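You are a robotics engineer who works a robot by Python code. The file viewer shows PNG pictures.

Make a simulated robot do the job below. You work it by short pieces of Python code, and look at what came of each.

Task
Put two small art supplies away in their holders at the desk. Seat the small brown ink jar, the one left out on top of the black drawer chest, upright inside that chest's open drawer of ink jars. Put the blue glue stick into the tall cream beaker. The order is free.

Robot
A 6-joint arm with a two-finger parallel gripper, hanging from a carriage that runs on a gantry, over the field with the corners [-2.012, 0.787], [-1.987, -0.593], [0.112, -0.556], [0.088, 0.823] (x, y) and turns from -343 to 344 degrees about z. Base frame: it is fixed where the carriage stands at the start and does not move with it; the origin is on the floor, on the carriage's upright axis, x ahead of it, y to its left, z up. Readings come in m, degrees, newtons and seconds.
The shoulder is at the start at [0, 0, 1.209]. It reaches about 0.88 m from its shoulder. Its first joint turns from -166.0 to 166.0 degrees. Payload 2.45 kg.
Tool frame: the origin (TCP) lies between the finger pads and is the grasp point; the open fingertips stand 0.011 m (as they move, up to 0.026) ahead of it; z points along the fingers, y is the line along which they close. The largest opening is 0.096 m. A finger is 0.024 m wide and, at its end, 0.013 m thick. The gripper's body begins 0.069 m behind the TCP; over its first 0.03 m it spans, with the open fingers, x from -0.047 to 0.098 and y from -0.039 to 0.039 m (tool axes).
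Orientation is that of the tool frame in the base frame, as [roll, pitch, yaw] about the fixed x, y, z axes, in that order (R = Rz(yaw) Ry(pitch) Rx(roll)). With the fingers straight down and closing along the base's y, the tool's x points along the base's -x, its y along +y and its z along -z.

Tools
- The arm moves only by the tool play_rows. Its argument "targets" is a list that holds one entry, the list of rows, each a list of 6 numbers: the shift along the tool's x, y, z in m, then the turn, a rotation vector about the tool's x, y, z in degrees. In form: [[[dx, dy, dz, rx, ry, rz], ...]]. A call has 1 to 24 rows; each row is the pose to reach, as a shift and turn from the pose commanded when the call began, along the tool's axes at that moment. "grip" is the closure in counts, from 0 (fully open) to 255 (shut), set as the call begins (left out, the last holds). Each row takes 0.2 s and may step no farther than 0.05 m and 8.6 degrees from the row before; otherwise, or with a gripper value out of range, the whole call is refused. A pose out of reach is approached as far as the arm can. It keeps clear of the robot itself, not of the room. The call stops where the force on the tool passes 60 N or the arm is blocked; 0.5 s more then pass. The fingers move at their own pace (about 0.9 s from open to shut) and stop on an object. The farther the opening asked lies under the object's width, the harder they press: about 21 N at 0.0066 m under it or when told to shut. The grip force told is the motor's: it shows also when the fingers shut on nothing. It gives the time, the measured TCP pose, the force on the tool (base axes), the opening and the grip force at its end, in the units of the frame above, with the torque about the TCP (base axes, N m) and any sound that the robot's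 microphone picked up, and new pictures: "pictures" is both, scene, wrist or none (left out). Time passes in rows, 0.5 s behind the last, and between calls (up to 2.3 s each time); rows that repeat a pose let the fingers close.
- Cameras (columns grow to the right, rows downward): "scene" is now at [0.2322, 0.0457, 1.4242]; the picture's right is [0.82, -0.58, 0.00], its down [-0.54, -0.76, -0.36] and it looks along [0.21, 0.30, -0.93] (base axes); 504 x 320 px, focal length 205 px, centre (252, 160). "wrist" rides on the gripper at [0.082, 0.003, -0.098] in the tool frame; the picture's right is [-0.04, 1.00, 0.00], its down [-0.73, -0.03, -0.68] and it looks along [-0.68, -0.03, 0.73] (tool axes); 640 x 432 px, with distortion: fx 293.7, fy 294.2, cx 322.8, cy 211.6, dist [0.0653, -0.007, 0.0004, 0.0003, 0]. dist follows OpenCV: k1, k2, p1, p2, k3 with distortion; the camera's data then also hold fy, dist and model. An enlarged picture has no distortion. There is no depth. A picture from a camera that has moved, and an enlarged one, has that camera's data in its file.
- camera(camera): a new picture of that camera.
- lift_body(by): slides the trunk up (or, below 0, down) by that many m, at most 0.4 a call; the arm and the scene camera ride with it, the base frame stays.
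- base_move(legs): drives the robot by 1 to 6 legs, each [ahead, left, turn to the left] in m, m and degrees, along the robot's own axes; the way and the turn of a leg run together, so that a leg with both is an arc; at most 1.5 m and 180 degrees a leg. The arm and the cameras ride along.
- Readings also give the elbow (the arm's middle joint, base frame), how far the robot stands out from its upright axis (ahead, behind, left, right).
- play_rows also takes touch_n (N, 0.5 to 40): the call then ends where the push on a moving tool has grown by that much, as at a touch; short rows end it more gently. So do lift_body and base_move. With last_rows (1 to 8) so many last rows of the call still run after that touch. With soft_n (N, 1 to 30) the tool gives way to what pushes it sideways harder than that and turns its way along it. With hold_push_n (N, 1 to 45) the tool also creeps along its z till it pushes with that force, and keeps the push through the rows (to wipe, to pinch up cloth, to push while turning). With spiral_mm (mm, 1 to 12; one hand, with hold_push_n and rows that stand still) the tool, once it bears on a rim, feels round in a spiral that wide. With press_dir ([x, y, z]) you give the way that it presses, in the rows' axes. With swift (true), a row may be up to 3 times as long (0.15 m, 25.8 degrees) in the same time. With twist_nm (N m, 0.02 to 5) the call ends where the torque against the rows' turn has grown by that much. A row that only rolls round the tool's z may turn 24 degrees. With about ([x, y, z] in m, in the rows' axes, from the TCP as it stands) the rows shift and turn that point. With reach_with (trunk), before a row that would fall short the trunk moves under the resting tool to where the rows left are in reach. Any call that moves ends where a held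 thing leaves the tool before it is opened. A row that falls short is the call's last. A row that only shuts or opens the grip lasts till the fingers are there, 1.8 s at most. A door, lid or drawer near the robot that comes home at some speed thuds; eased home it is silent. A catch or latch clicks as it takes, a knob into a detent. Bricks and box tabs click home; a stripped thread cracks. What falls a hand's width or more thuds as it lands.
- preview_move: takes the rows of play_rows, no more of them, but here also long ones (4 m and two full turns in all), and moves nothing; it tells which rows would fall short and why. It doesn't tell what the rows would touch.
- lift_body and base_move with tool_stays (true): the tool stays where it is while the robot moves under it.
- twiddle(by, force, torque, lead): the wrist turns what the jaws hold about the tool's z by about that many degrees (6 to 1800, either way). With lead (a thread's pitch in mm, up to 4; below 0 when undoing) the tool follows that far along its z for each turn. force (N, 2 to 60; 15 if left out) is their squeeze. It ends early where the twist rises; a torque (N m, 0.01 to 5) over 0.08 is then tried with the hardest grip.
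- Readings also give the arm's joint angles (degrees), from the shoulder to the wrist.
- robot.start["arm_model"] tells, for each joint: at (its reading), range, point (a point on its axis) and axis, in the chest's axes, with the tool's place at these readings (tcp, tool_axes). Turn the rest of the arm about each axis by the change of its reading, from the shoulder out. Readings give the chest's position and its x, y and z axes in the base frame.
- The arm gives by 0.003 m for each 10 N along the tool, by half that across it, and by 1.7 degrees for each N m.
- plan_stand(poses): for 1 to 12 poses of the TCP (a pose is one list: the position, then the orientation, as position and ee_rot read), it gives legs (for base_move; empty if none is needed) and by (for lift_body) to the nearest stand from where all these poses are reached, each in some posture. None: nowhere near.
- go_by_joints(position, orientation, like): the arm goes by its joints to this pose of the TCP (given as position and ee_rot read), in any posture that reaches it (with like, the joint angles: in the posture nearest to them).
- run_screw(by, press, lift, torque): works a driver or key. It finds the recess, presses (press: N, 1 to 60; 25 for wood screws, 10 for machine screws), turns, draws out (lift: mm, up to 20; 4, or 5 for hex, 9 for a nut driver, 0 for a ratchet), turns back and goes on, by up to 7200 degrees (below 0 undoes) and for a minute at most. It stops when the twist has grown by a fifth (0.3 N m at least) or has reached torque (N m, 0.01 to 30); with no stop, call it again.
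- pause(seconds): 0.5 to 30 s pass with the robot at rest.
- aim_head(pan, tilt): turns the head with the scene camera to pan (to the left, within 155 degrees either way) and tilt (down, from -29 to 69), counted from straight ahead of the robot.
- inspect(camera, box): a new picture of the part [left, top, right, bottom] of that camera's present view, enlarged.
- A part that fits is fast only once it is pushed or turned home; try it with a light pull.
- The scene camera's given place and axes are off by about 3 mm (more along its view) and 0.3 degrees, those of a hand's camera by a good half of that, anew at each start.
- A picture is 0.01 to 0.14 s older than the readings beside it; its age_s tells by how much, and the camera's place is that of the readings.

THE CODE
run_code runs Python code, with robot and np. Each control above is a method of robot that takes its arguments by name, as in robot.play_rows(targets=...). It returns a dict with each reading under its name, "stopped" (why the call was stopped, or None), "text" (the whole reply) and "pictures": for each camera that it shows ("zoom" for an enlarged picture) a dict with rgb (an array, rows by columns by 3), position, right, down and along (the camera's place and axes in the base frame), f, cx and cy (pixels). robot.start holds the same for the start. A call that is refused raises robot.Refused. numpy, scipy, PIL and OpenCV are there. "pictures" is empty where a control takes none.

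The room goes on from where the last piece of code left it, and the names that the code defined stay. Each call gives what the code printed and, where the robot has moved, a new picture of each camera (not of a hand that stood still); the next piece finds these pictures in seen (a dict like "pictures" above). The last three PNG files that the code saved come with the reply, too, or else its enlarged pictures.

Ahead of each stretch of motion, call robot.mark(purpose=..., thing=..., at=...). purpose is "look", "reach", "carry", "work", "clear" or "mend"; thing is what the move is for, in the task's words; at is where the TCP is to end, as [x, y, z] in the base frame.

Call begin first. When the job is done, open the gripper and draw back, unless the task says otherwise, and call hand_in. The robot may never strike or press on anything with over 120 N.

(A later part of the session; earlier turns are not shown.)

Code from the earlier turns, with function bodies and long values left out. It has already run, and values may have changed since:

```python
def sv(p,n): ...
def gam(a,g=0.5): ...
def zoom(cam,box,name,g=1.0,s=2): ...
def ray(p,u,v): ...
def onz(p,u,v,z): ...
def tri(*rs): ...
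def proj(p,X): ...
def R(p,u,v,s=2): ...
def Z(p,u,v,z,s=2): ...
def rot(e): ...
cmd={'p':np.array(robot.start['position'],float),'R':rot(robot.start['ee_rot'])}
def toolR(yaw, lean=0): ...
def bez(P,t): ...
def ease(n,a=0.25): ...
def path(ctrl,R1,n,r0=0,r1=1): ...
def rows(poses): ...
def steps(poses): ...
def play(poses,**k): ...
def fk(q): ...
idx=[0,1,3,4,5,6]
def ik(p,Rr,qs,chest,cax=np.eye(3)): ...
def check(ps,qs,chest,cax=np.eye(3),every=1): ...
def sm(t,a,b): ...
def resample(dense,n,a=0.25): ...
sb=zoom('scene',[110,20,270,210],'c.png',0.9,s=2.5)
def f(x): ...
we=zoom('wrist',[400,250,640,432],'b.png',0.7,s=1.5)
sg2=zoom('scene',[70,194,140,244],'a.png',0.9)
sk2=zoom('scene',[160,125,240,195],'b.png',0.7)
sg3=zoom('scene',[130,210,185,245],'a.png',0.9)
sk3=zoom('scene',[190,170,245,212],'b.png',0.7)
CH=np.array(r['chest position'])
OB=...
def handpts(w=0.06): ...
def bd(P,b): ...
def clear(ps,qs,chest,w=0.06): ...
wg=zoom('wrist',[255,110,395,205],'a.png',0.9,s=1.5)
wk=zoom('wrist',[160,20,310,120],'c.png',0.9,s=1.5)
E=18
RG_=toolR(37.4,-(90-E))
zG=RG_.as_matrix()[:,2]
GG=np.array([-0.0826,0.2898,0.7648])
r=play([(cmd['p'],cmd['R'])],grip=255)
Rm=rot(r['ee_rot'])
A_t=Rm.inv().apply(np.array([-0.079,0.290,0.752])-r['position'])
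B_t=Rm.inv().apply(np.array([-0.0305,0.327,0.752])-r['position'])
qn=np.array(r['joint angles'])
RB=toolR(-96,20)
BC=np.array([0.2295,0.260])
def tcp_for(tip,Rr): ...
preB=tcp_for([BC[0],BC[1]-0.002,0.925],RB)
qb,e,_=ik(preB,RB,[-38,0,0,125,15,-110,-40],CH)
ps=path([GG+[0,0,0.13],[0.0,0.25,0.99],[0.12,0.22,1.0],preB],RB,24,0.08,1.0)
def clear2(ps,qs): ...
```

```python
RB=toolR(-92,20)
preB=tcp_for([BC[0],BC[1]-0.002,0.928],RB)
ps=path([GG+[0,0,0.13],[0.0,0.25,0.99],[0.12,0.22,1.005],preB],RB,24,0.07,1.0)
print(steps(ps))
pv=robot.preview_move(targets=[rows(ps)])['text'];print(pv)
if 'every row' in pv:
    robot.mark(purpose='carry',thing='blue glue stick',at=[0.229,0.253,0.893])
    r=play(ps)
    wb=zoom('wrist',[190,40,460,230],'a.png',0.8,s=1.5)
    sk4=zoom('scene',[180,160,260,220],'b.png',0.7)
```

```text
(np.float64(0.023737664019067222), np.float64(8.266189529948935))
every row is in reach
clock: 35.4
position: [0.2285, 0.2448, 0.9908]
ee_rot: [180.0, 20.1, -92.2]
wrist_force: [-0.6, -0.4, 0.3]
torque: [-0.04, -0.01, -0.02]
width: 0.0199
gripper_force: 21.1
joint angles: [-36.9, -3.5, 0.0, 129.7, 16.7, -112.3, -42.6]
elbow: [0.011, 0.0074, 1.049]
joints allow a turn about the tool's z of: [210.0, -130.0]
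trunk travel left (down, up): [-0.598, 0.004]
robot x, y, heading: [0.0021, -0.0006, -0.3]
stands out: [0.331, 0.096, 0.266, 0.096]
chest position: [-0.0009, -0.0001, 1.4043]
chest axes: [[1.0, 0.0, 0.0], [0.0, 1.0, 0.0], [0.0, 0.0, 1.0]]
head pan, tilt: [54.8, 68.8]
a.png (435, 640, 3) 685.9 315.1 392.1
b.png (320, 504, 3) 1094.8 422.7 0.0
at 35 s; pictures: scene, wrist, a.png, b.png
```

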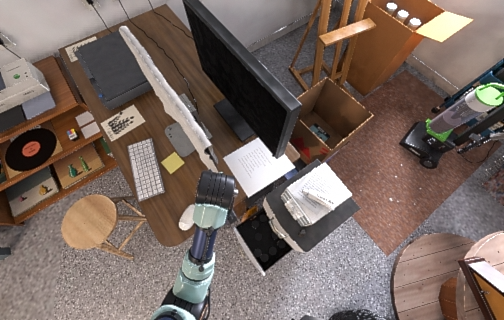

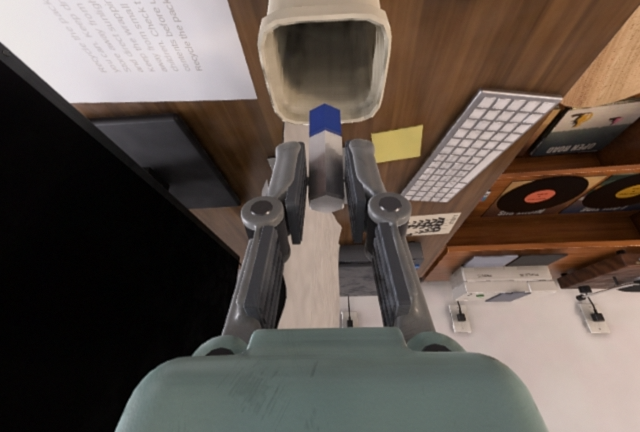

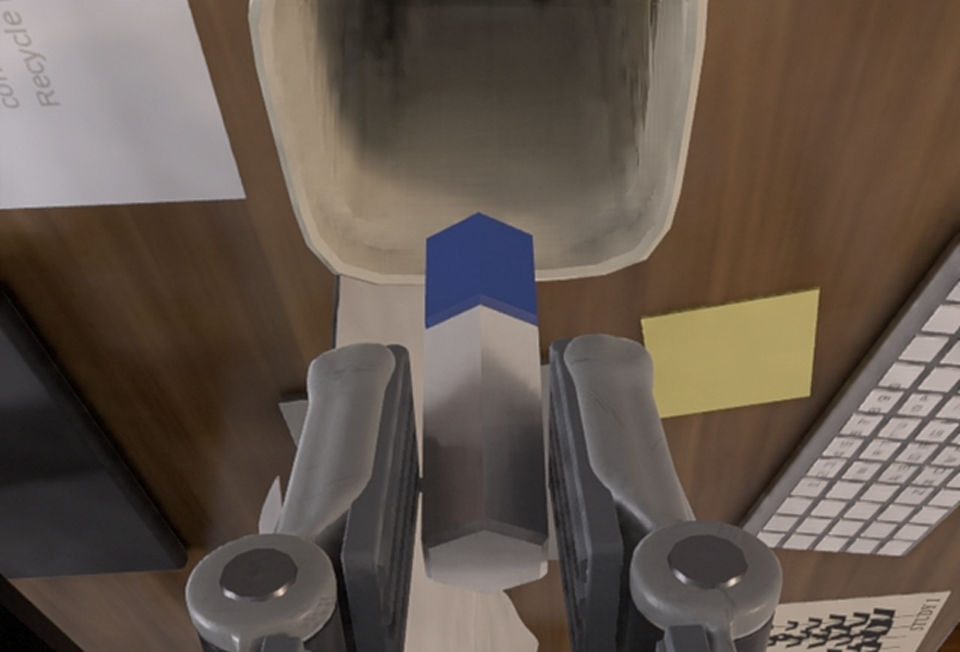

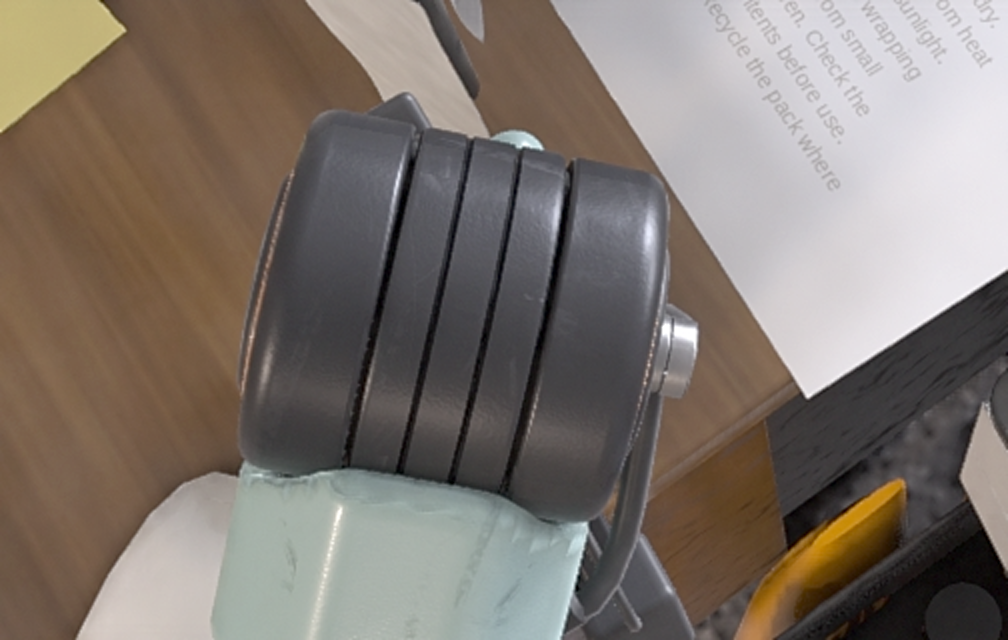

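```python
W9=seen['wrist']
wb2=zoom('wrist',[225,0,425,136],'a.png',0.8,s=1.5)
Rm=rot(r['ee_rot'])
for nm,u,v,x in [('tipL',308,375,.011),('tipR',652,370,.011),('neckL',277,535,.011),('neckR',692,520,.011),('discL',188,590,.018),('discR',782,575,.018),('discTop',262,534,.018),('discL',188,590,.013),('discR',782,575,.013),('discTop',262,534,.013)]:
    o,d=R(wb,u,v,1.5);o=Rm.inv().apply(o-r['position']);d=Rm.inv().apply(d)
    print(nm,o+d*(x-o[0])/d[0])
```

```text
a.png (435, 640, 3) 950.2 313.0 670.1
tipL [ 0.011  -0.0209  0.0209]
tipR [0.011  0.0246 0.0191]
neckL [ 0.011  -0.0203 -0.0125]
neckR [ 0.011   0.0249 -0.0121]
discL [ 0.018  -0.0252 -0.0287]
discR [ 0.018   0.0298 -0.029 ]
discTop [ 0.018  -0.0194 -0.0208]
discL [ 0.013  -0.0275 -0.0232]
discR [ 0.013   0.0318 -0.0236]
discTop [ 0.013  -0.0213 -0.0147]
at 35 s; pictures: a.png
```

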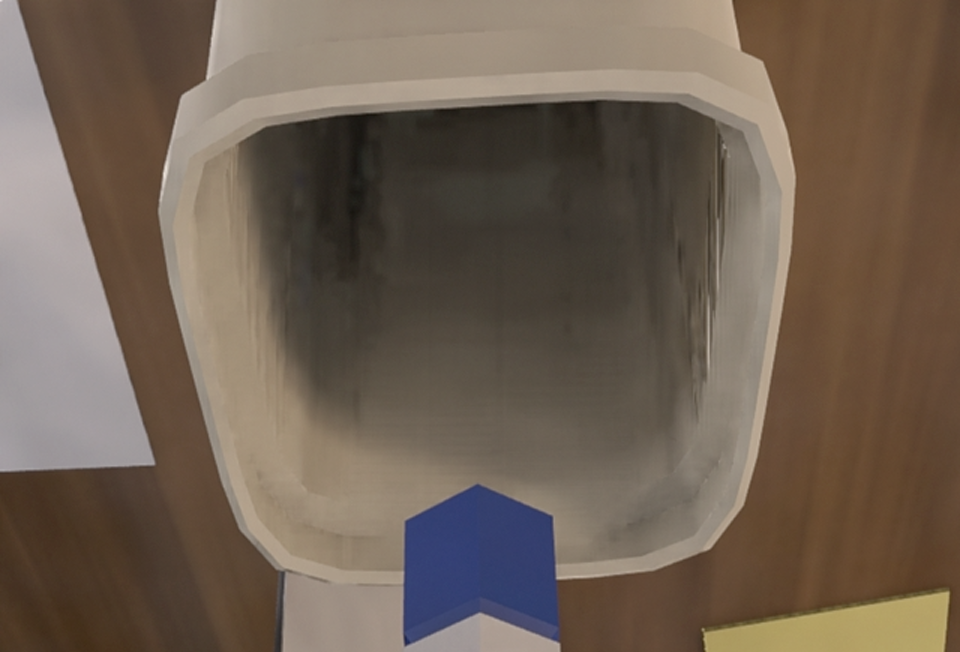

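```python
for nm,a,b,c_ in [('L',(710,548),(263,229),(302,241)),('T',(280,571),(502,95),(537,97)),('B',(759,122),(392,437),(439,467))]:
    print(nm,tri(R(wb2,*a,1.5),R(sk2,*b),R(sk3,*c_)))
inner=[(188,157),(175,215),(190,310),(220,440),(250,520),(288,559),(340,568),(600,566),(700,537),(735,497),(765,350),(781,190),(757,125),(688,94),(590,87),(400,100),(262,115)]
for z in (0.896,0.902):
    P=np.array([Z(wb2,u,v,z,1.5) for u,v in inner]);print(z,P.min(0),P.max(0),(P.min(0)+P.max(0))/2)
print(P[:,:2].T)
print('ledge',[Z(wb2,u,v,0.889,1.5)[:2] for u,v in [(225,200),(240,330),(738,200),(722,350),(330,505),(620,520)]])
```

```text
L (array([0.1963, 0.2919, 0.9011]), [0.0015, 0.0016, 0.0003])
T (array([0.2602, 0.2908, 0.9004]), [0.0017, 0.002, 0.0008])
B (array([0.1962, 0.2264, 0.9065]), [0.0012, 0.0021, 0.0009])
0.896 [0.1894 0.2266 0.896 ] [0.263  0.2987 0.896 ] [0.2262 0.2626 0.896 ]
0.902 [0.1906 0.2231 0.902 ] [0.2614 0.2925 0.902 ] [0.226  0.2578 0.902 ]
[[0.2561 0.2592 0.2605 0.2614 0.2604 0.2565 0.2492 0.211  0.1966 0.1922
  0.1906 0.191  0.1945 0.202  0.2123 0.2323 0.2471]
 [0.2272 0.2336 0.2456 0.265  0.2791 0.2869 0.2894 0.2925 0.288  0.2809
  0.2573 0.2365 0.229  0.2251 0.2235 0.2231 0.2235]]
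ledge [array([0.256 , 0.2407]), array([0.2581, 0.2586]), array([0.1937, 0.246 ]), array([0.1939, 0.2672]), array([0.2511, 0.2895]), array([0.2072, 0.2964])]
at 35 s; pictures: none, as the robot has not moved
```

```python
RB2=toolR(-91.5,18)
robot.mark(purpose='carry',thing='blue glue stick',at=[0.228,0.256,0.889])
r=play(path([[0.228,0.253,0.96],[0.228,0.255,0.93]],RB2,5))
if not r['stopped'] and abs(r['position'][0]-0.228)<0.003:
    r=play([(np.array([0.228,0.256,z]),RB2) for z in np.linspace(0.925,0.889,8)],touch_n=3)
```

```text
clock: 36.8
position: [0.2283, 0.254, 0.9285]
ee_rot: [-179.8, 18.0, -91.6]
wrist_force: [-0.1, -0.2, -0.5]
torque: [-0.03, 0.0, -0.01]
width: 0.0199
gripper_force: 20.7
joint angles: [-39.4, -5.9, 0.0, 120.1, 13.7, -101.7, -44.7]
elbow: [0.001, 0.004, 1.0471]
joints allow a turn about the tool's z of: [210.0, -120.0]
trunk travel left (down, up): [-0.598, 0.004]
robot x, y, heading: [0.0021, -0.0006, -0.3]
stands out: [0.331, 0.097, 0.275, 0.097]
chest position: [-0.0009, -0.0001, 1.4043]
chest axes: [[1.0, 0.0, 0.0], [0.0, 1.0, 0.0], [0.0, 0.0, 1.0]]
head pan, tilt: [54.8, 68.8]
clock: 38.9
position: [0.2287, 0.2544, 0.8882]
ee_rot: [-179.8, 18.0, -91.6]
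wrist_force: [0.7, 1.1, 0.0]
torque: [0.04, 0.02, -0.01]
width: 0.0199
gripper_force: 20.6
joint angles: [-39.6, -7.3, 0.0, 113.7, 13.4, -94.0, -46.4]
elbow: [-0.0106, -0.0056, 1.0486]
joints allow a turn about the tool's z of: [210.0, -120.0]
trunk travel left (down, up): [-0.598, 0.004]
robot x, y, heading: [0.0021, -0.0006, -0.3]
stands out: [0.331, 0.097, 0.276, 0.097]
chest position: [-0.0009, -0.0001, 1.4043]
chest axes: [[1.0, 0.0, 0.0], [0.0, 1.0, 0.0], [0.0, 0.0, 1.0]]
head pan, tilt: [54.8, 68.8]
at 39 s; pictures: scene, wrist
```

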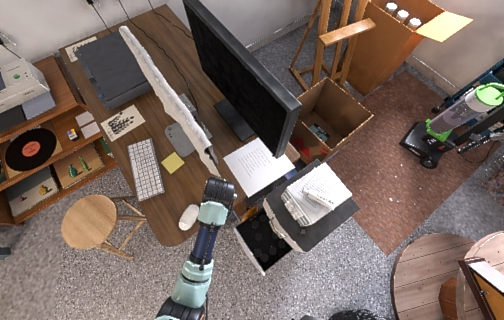

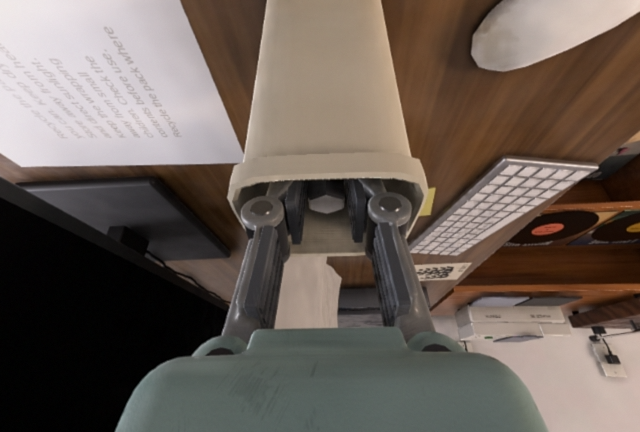

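```python
robot.mark(purpose='clear',thing='blue glue stick',at=[0.16,0.13,0.99])
r=play([(cmd['p'],cmd['R'])],grip=188)
```

```text
clock: 39.5
position: [0.2286, 0.2543, 0.888]
ee_rot: [-179.8, 18.0, -91.6]
wrist_force: [0.4, -0.3, -0.6]
mean force: [0.19, -0.24, 0.0]
torque: [0.0, 0.0, 0.02]
width: 0.0248
gripper_force: 0.1
joint angles: [-39.6, -7.3, 0.0, 113.7, 13.4, -94.0, -46.4]
elbow: [-0.0106, -0.0056, 1.0486]
joints allow a turn about the tool's z of: [210.0, -120.0]
trunk travel left (down, up): [-0.598, 0.004]
robot x, y, heading: [0.0021, -0.0006, -0.3]
stands out: [0.331, 0.097, 0.276, 0.097]
chest position: [-0.0009, -0.0001, 1.4043]
chest axes: [[1.0, 0.0, 0.0], [0.0, 1.0, 0.0], [0.0, 0.0, 1.0]]
head pan, tilt: [54.8, 68.8]
at 40 s; pictures: scene, wrist
```

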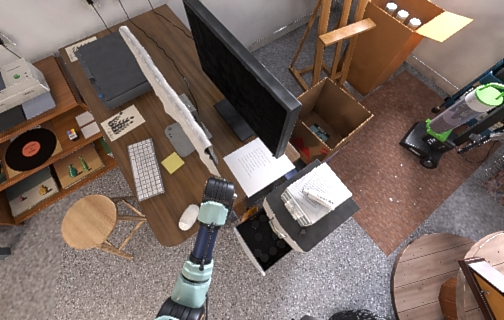

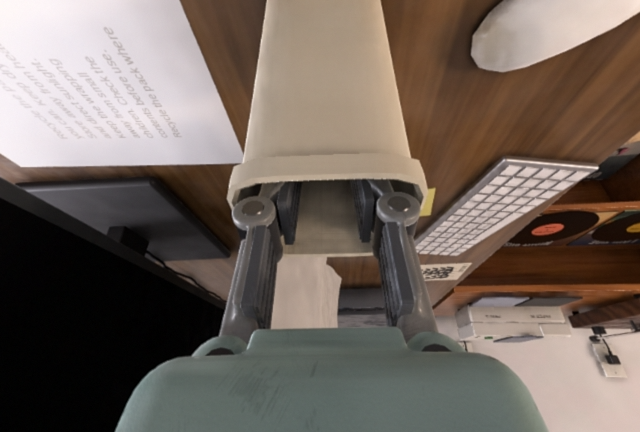

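```python
robot.mark(purpose='clear',thing='blue glue stick',at=[0.08,0.21,0.97])
ps=path([[0.228,0.256,0.95],[0.224,0.25,0.96]],RB2,5)
pv=robot.preview_move(targets=[rows(ps+[(np.array([0.17,0.22,0.97]),RB2),(np.array([0.08,0.21,0.97]),RB2)])])['text'];print(pv)
if 'every row' in pv:
    r=play(ps)
    r=play(path([[0.19,0.22,0.975],[0.08,0.21,0.97]],RB2,7),grip=0)
    sk5=zoom('scene',[190,170,245,212],'a.png',0.6)
    sd2=zoom('scene',[215,150,375,285],'b.png',0.5)
```

```text
every row is in reach
clock: 41.0
position: [0.2255, 0.2491, 0.9586]
ee_rot: [-179.7, 18.0, -91.6]
wrist_force: [0.4, 0.3, -0.2]
torque: [-0.01, 0.0, 0.01]
width: 0.0248
gripper_force: 0.2
joint angles: [-39.0, -5.0, 0.0, 125.4, 14.1, -107.7, -43.6]
elbow: [0.0046, 0.0041, 1.0515]
joints allow a turn about the tool's z of: [210.0, -120.0]
trunk travel left (down, up): [-0.598, 0.004]
robot x, y, heading: [0.0021, -0.0006, -0.3]
stands out: [0.331, 0.097, 0.269, 0.097]
chest position: [-0.0009, -0.0001, 1.4043]
chest axes: [[1.0, 0.0, 0.0], [0.0, 1.0, 0.0], [0.0, 0.0, 1.0]]
head pan, tilt: [54.8, 68.8]
clock: 42.8
position: [0.0801, 0.2094, 0.9696]
ee_rot: [-179.5, 18.1, -91.5]
wrist_force: [0.2, -1.1, -0.1]
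torque: [-0.03, 0.04, -0.02]
width: 0.0955
gripper_force: 0.0
joint angles: [-61.7, -26.5, 0.0, 144.4, 7.7, -101.4, -24.0]
elbow: [-0.0606, -0.1105, 1.0693]
joints allow a turn about the tool's z of: [190.0, -140.0]
trunk travel left (down, up): [-0.598, 0.004]
robot x, y, heading: [0.0021, -0.0006, -0.3]
stands out: [0.331, 0.131, 0.23, 0.19]
chest position: [-0.0009, -0.0001, 1.4043]
chest axes: [[1.0, 0.0, 0.0], [0.0, 1.0, 0.0001], [0.0, -0.0001, 1.0]]
head pan, tilt: [54.8, 68.8]
a.png (320, 504, 3) 1564.0 514.9 -76.2
b.png (320, 504, 3) 486.6 150.1 23.7
at 43 s; pictures: scene, wrist, a.png, b.png
```

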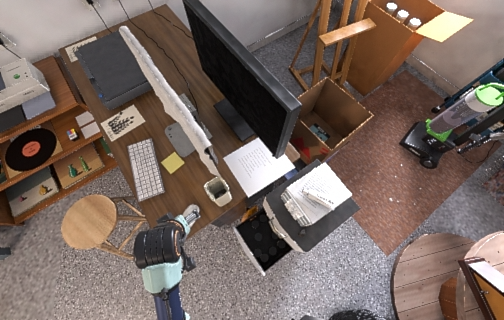

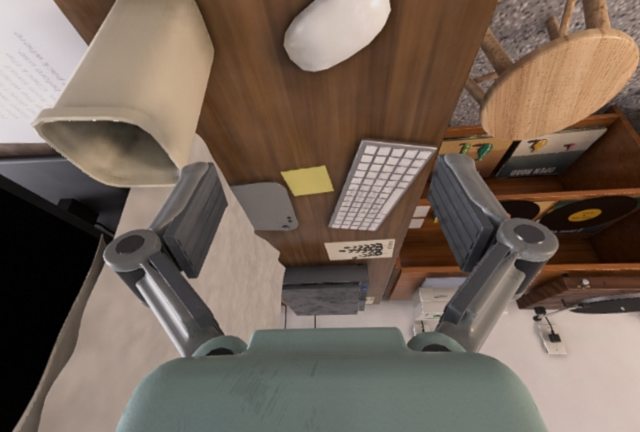

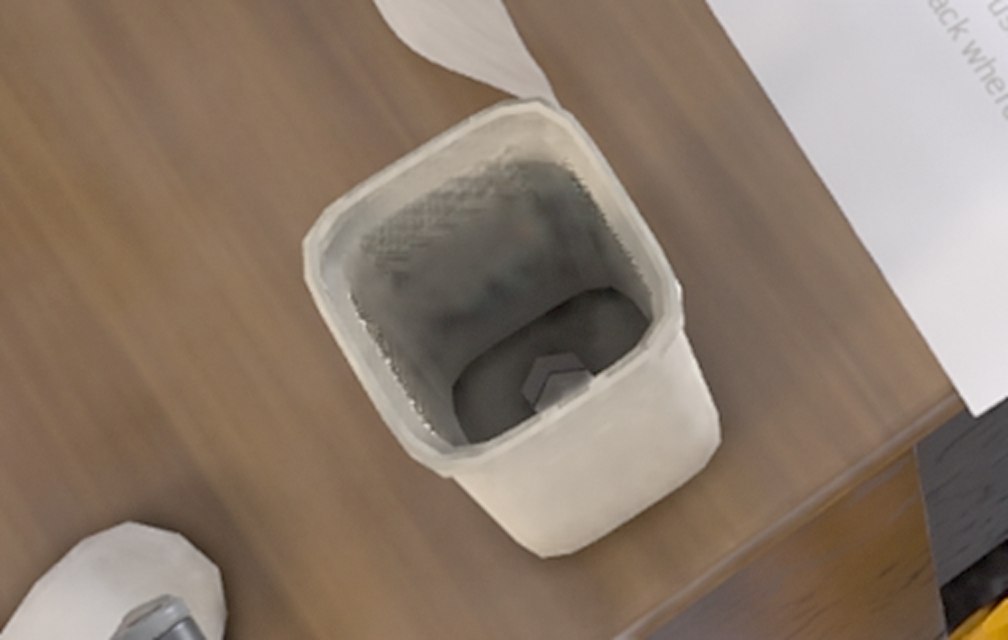

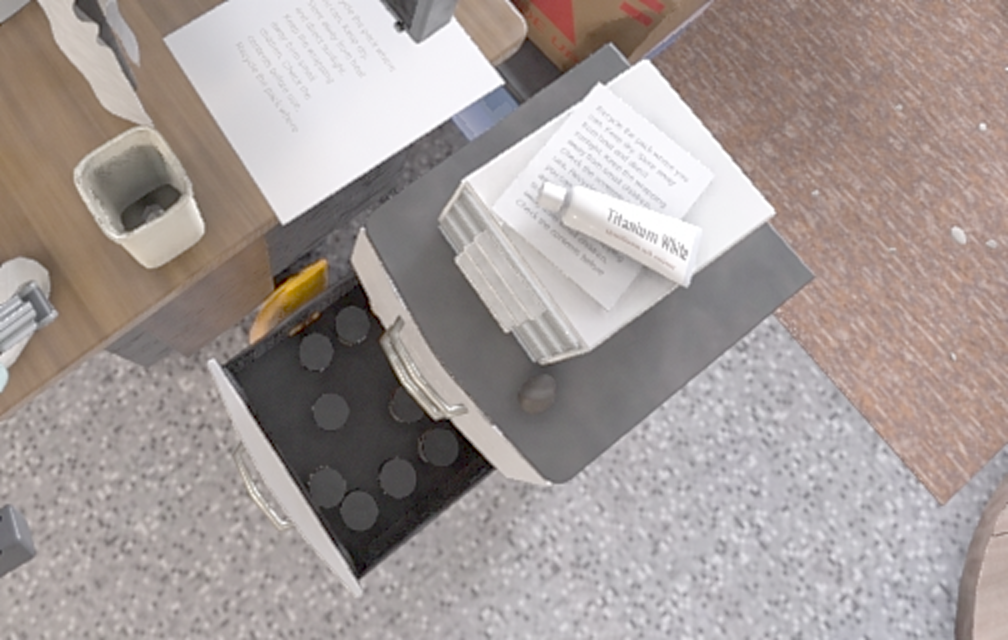

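Request:
hand_in()

```text
Handed in.
```

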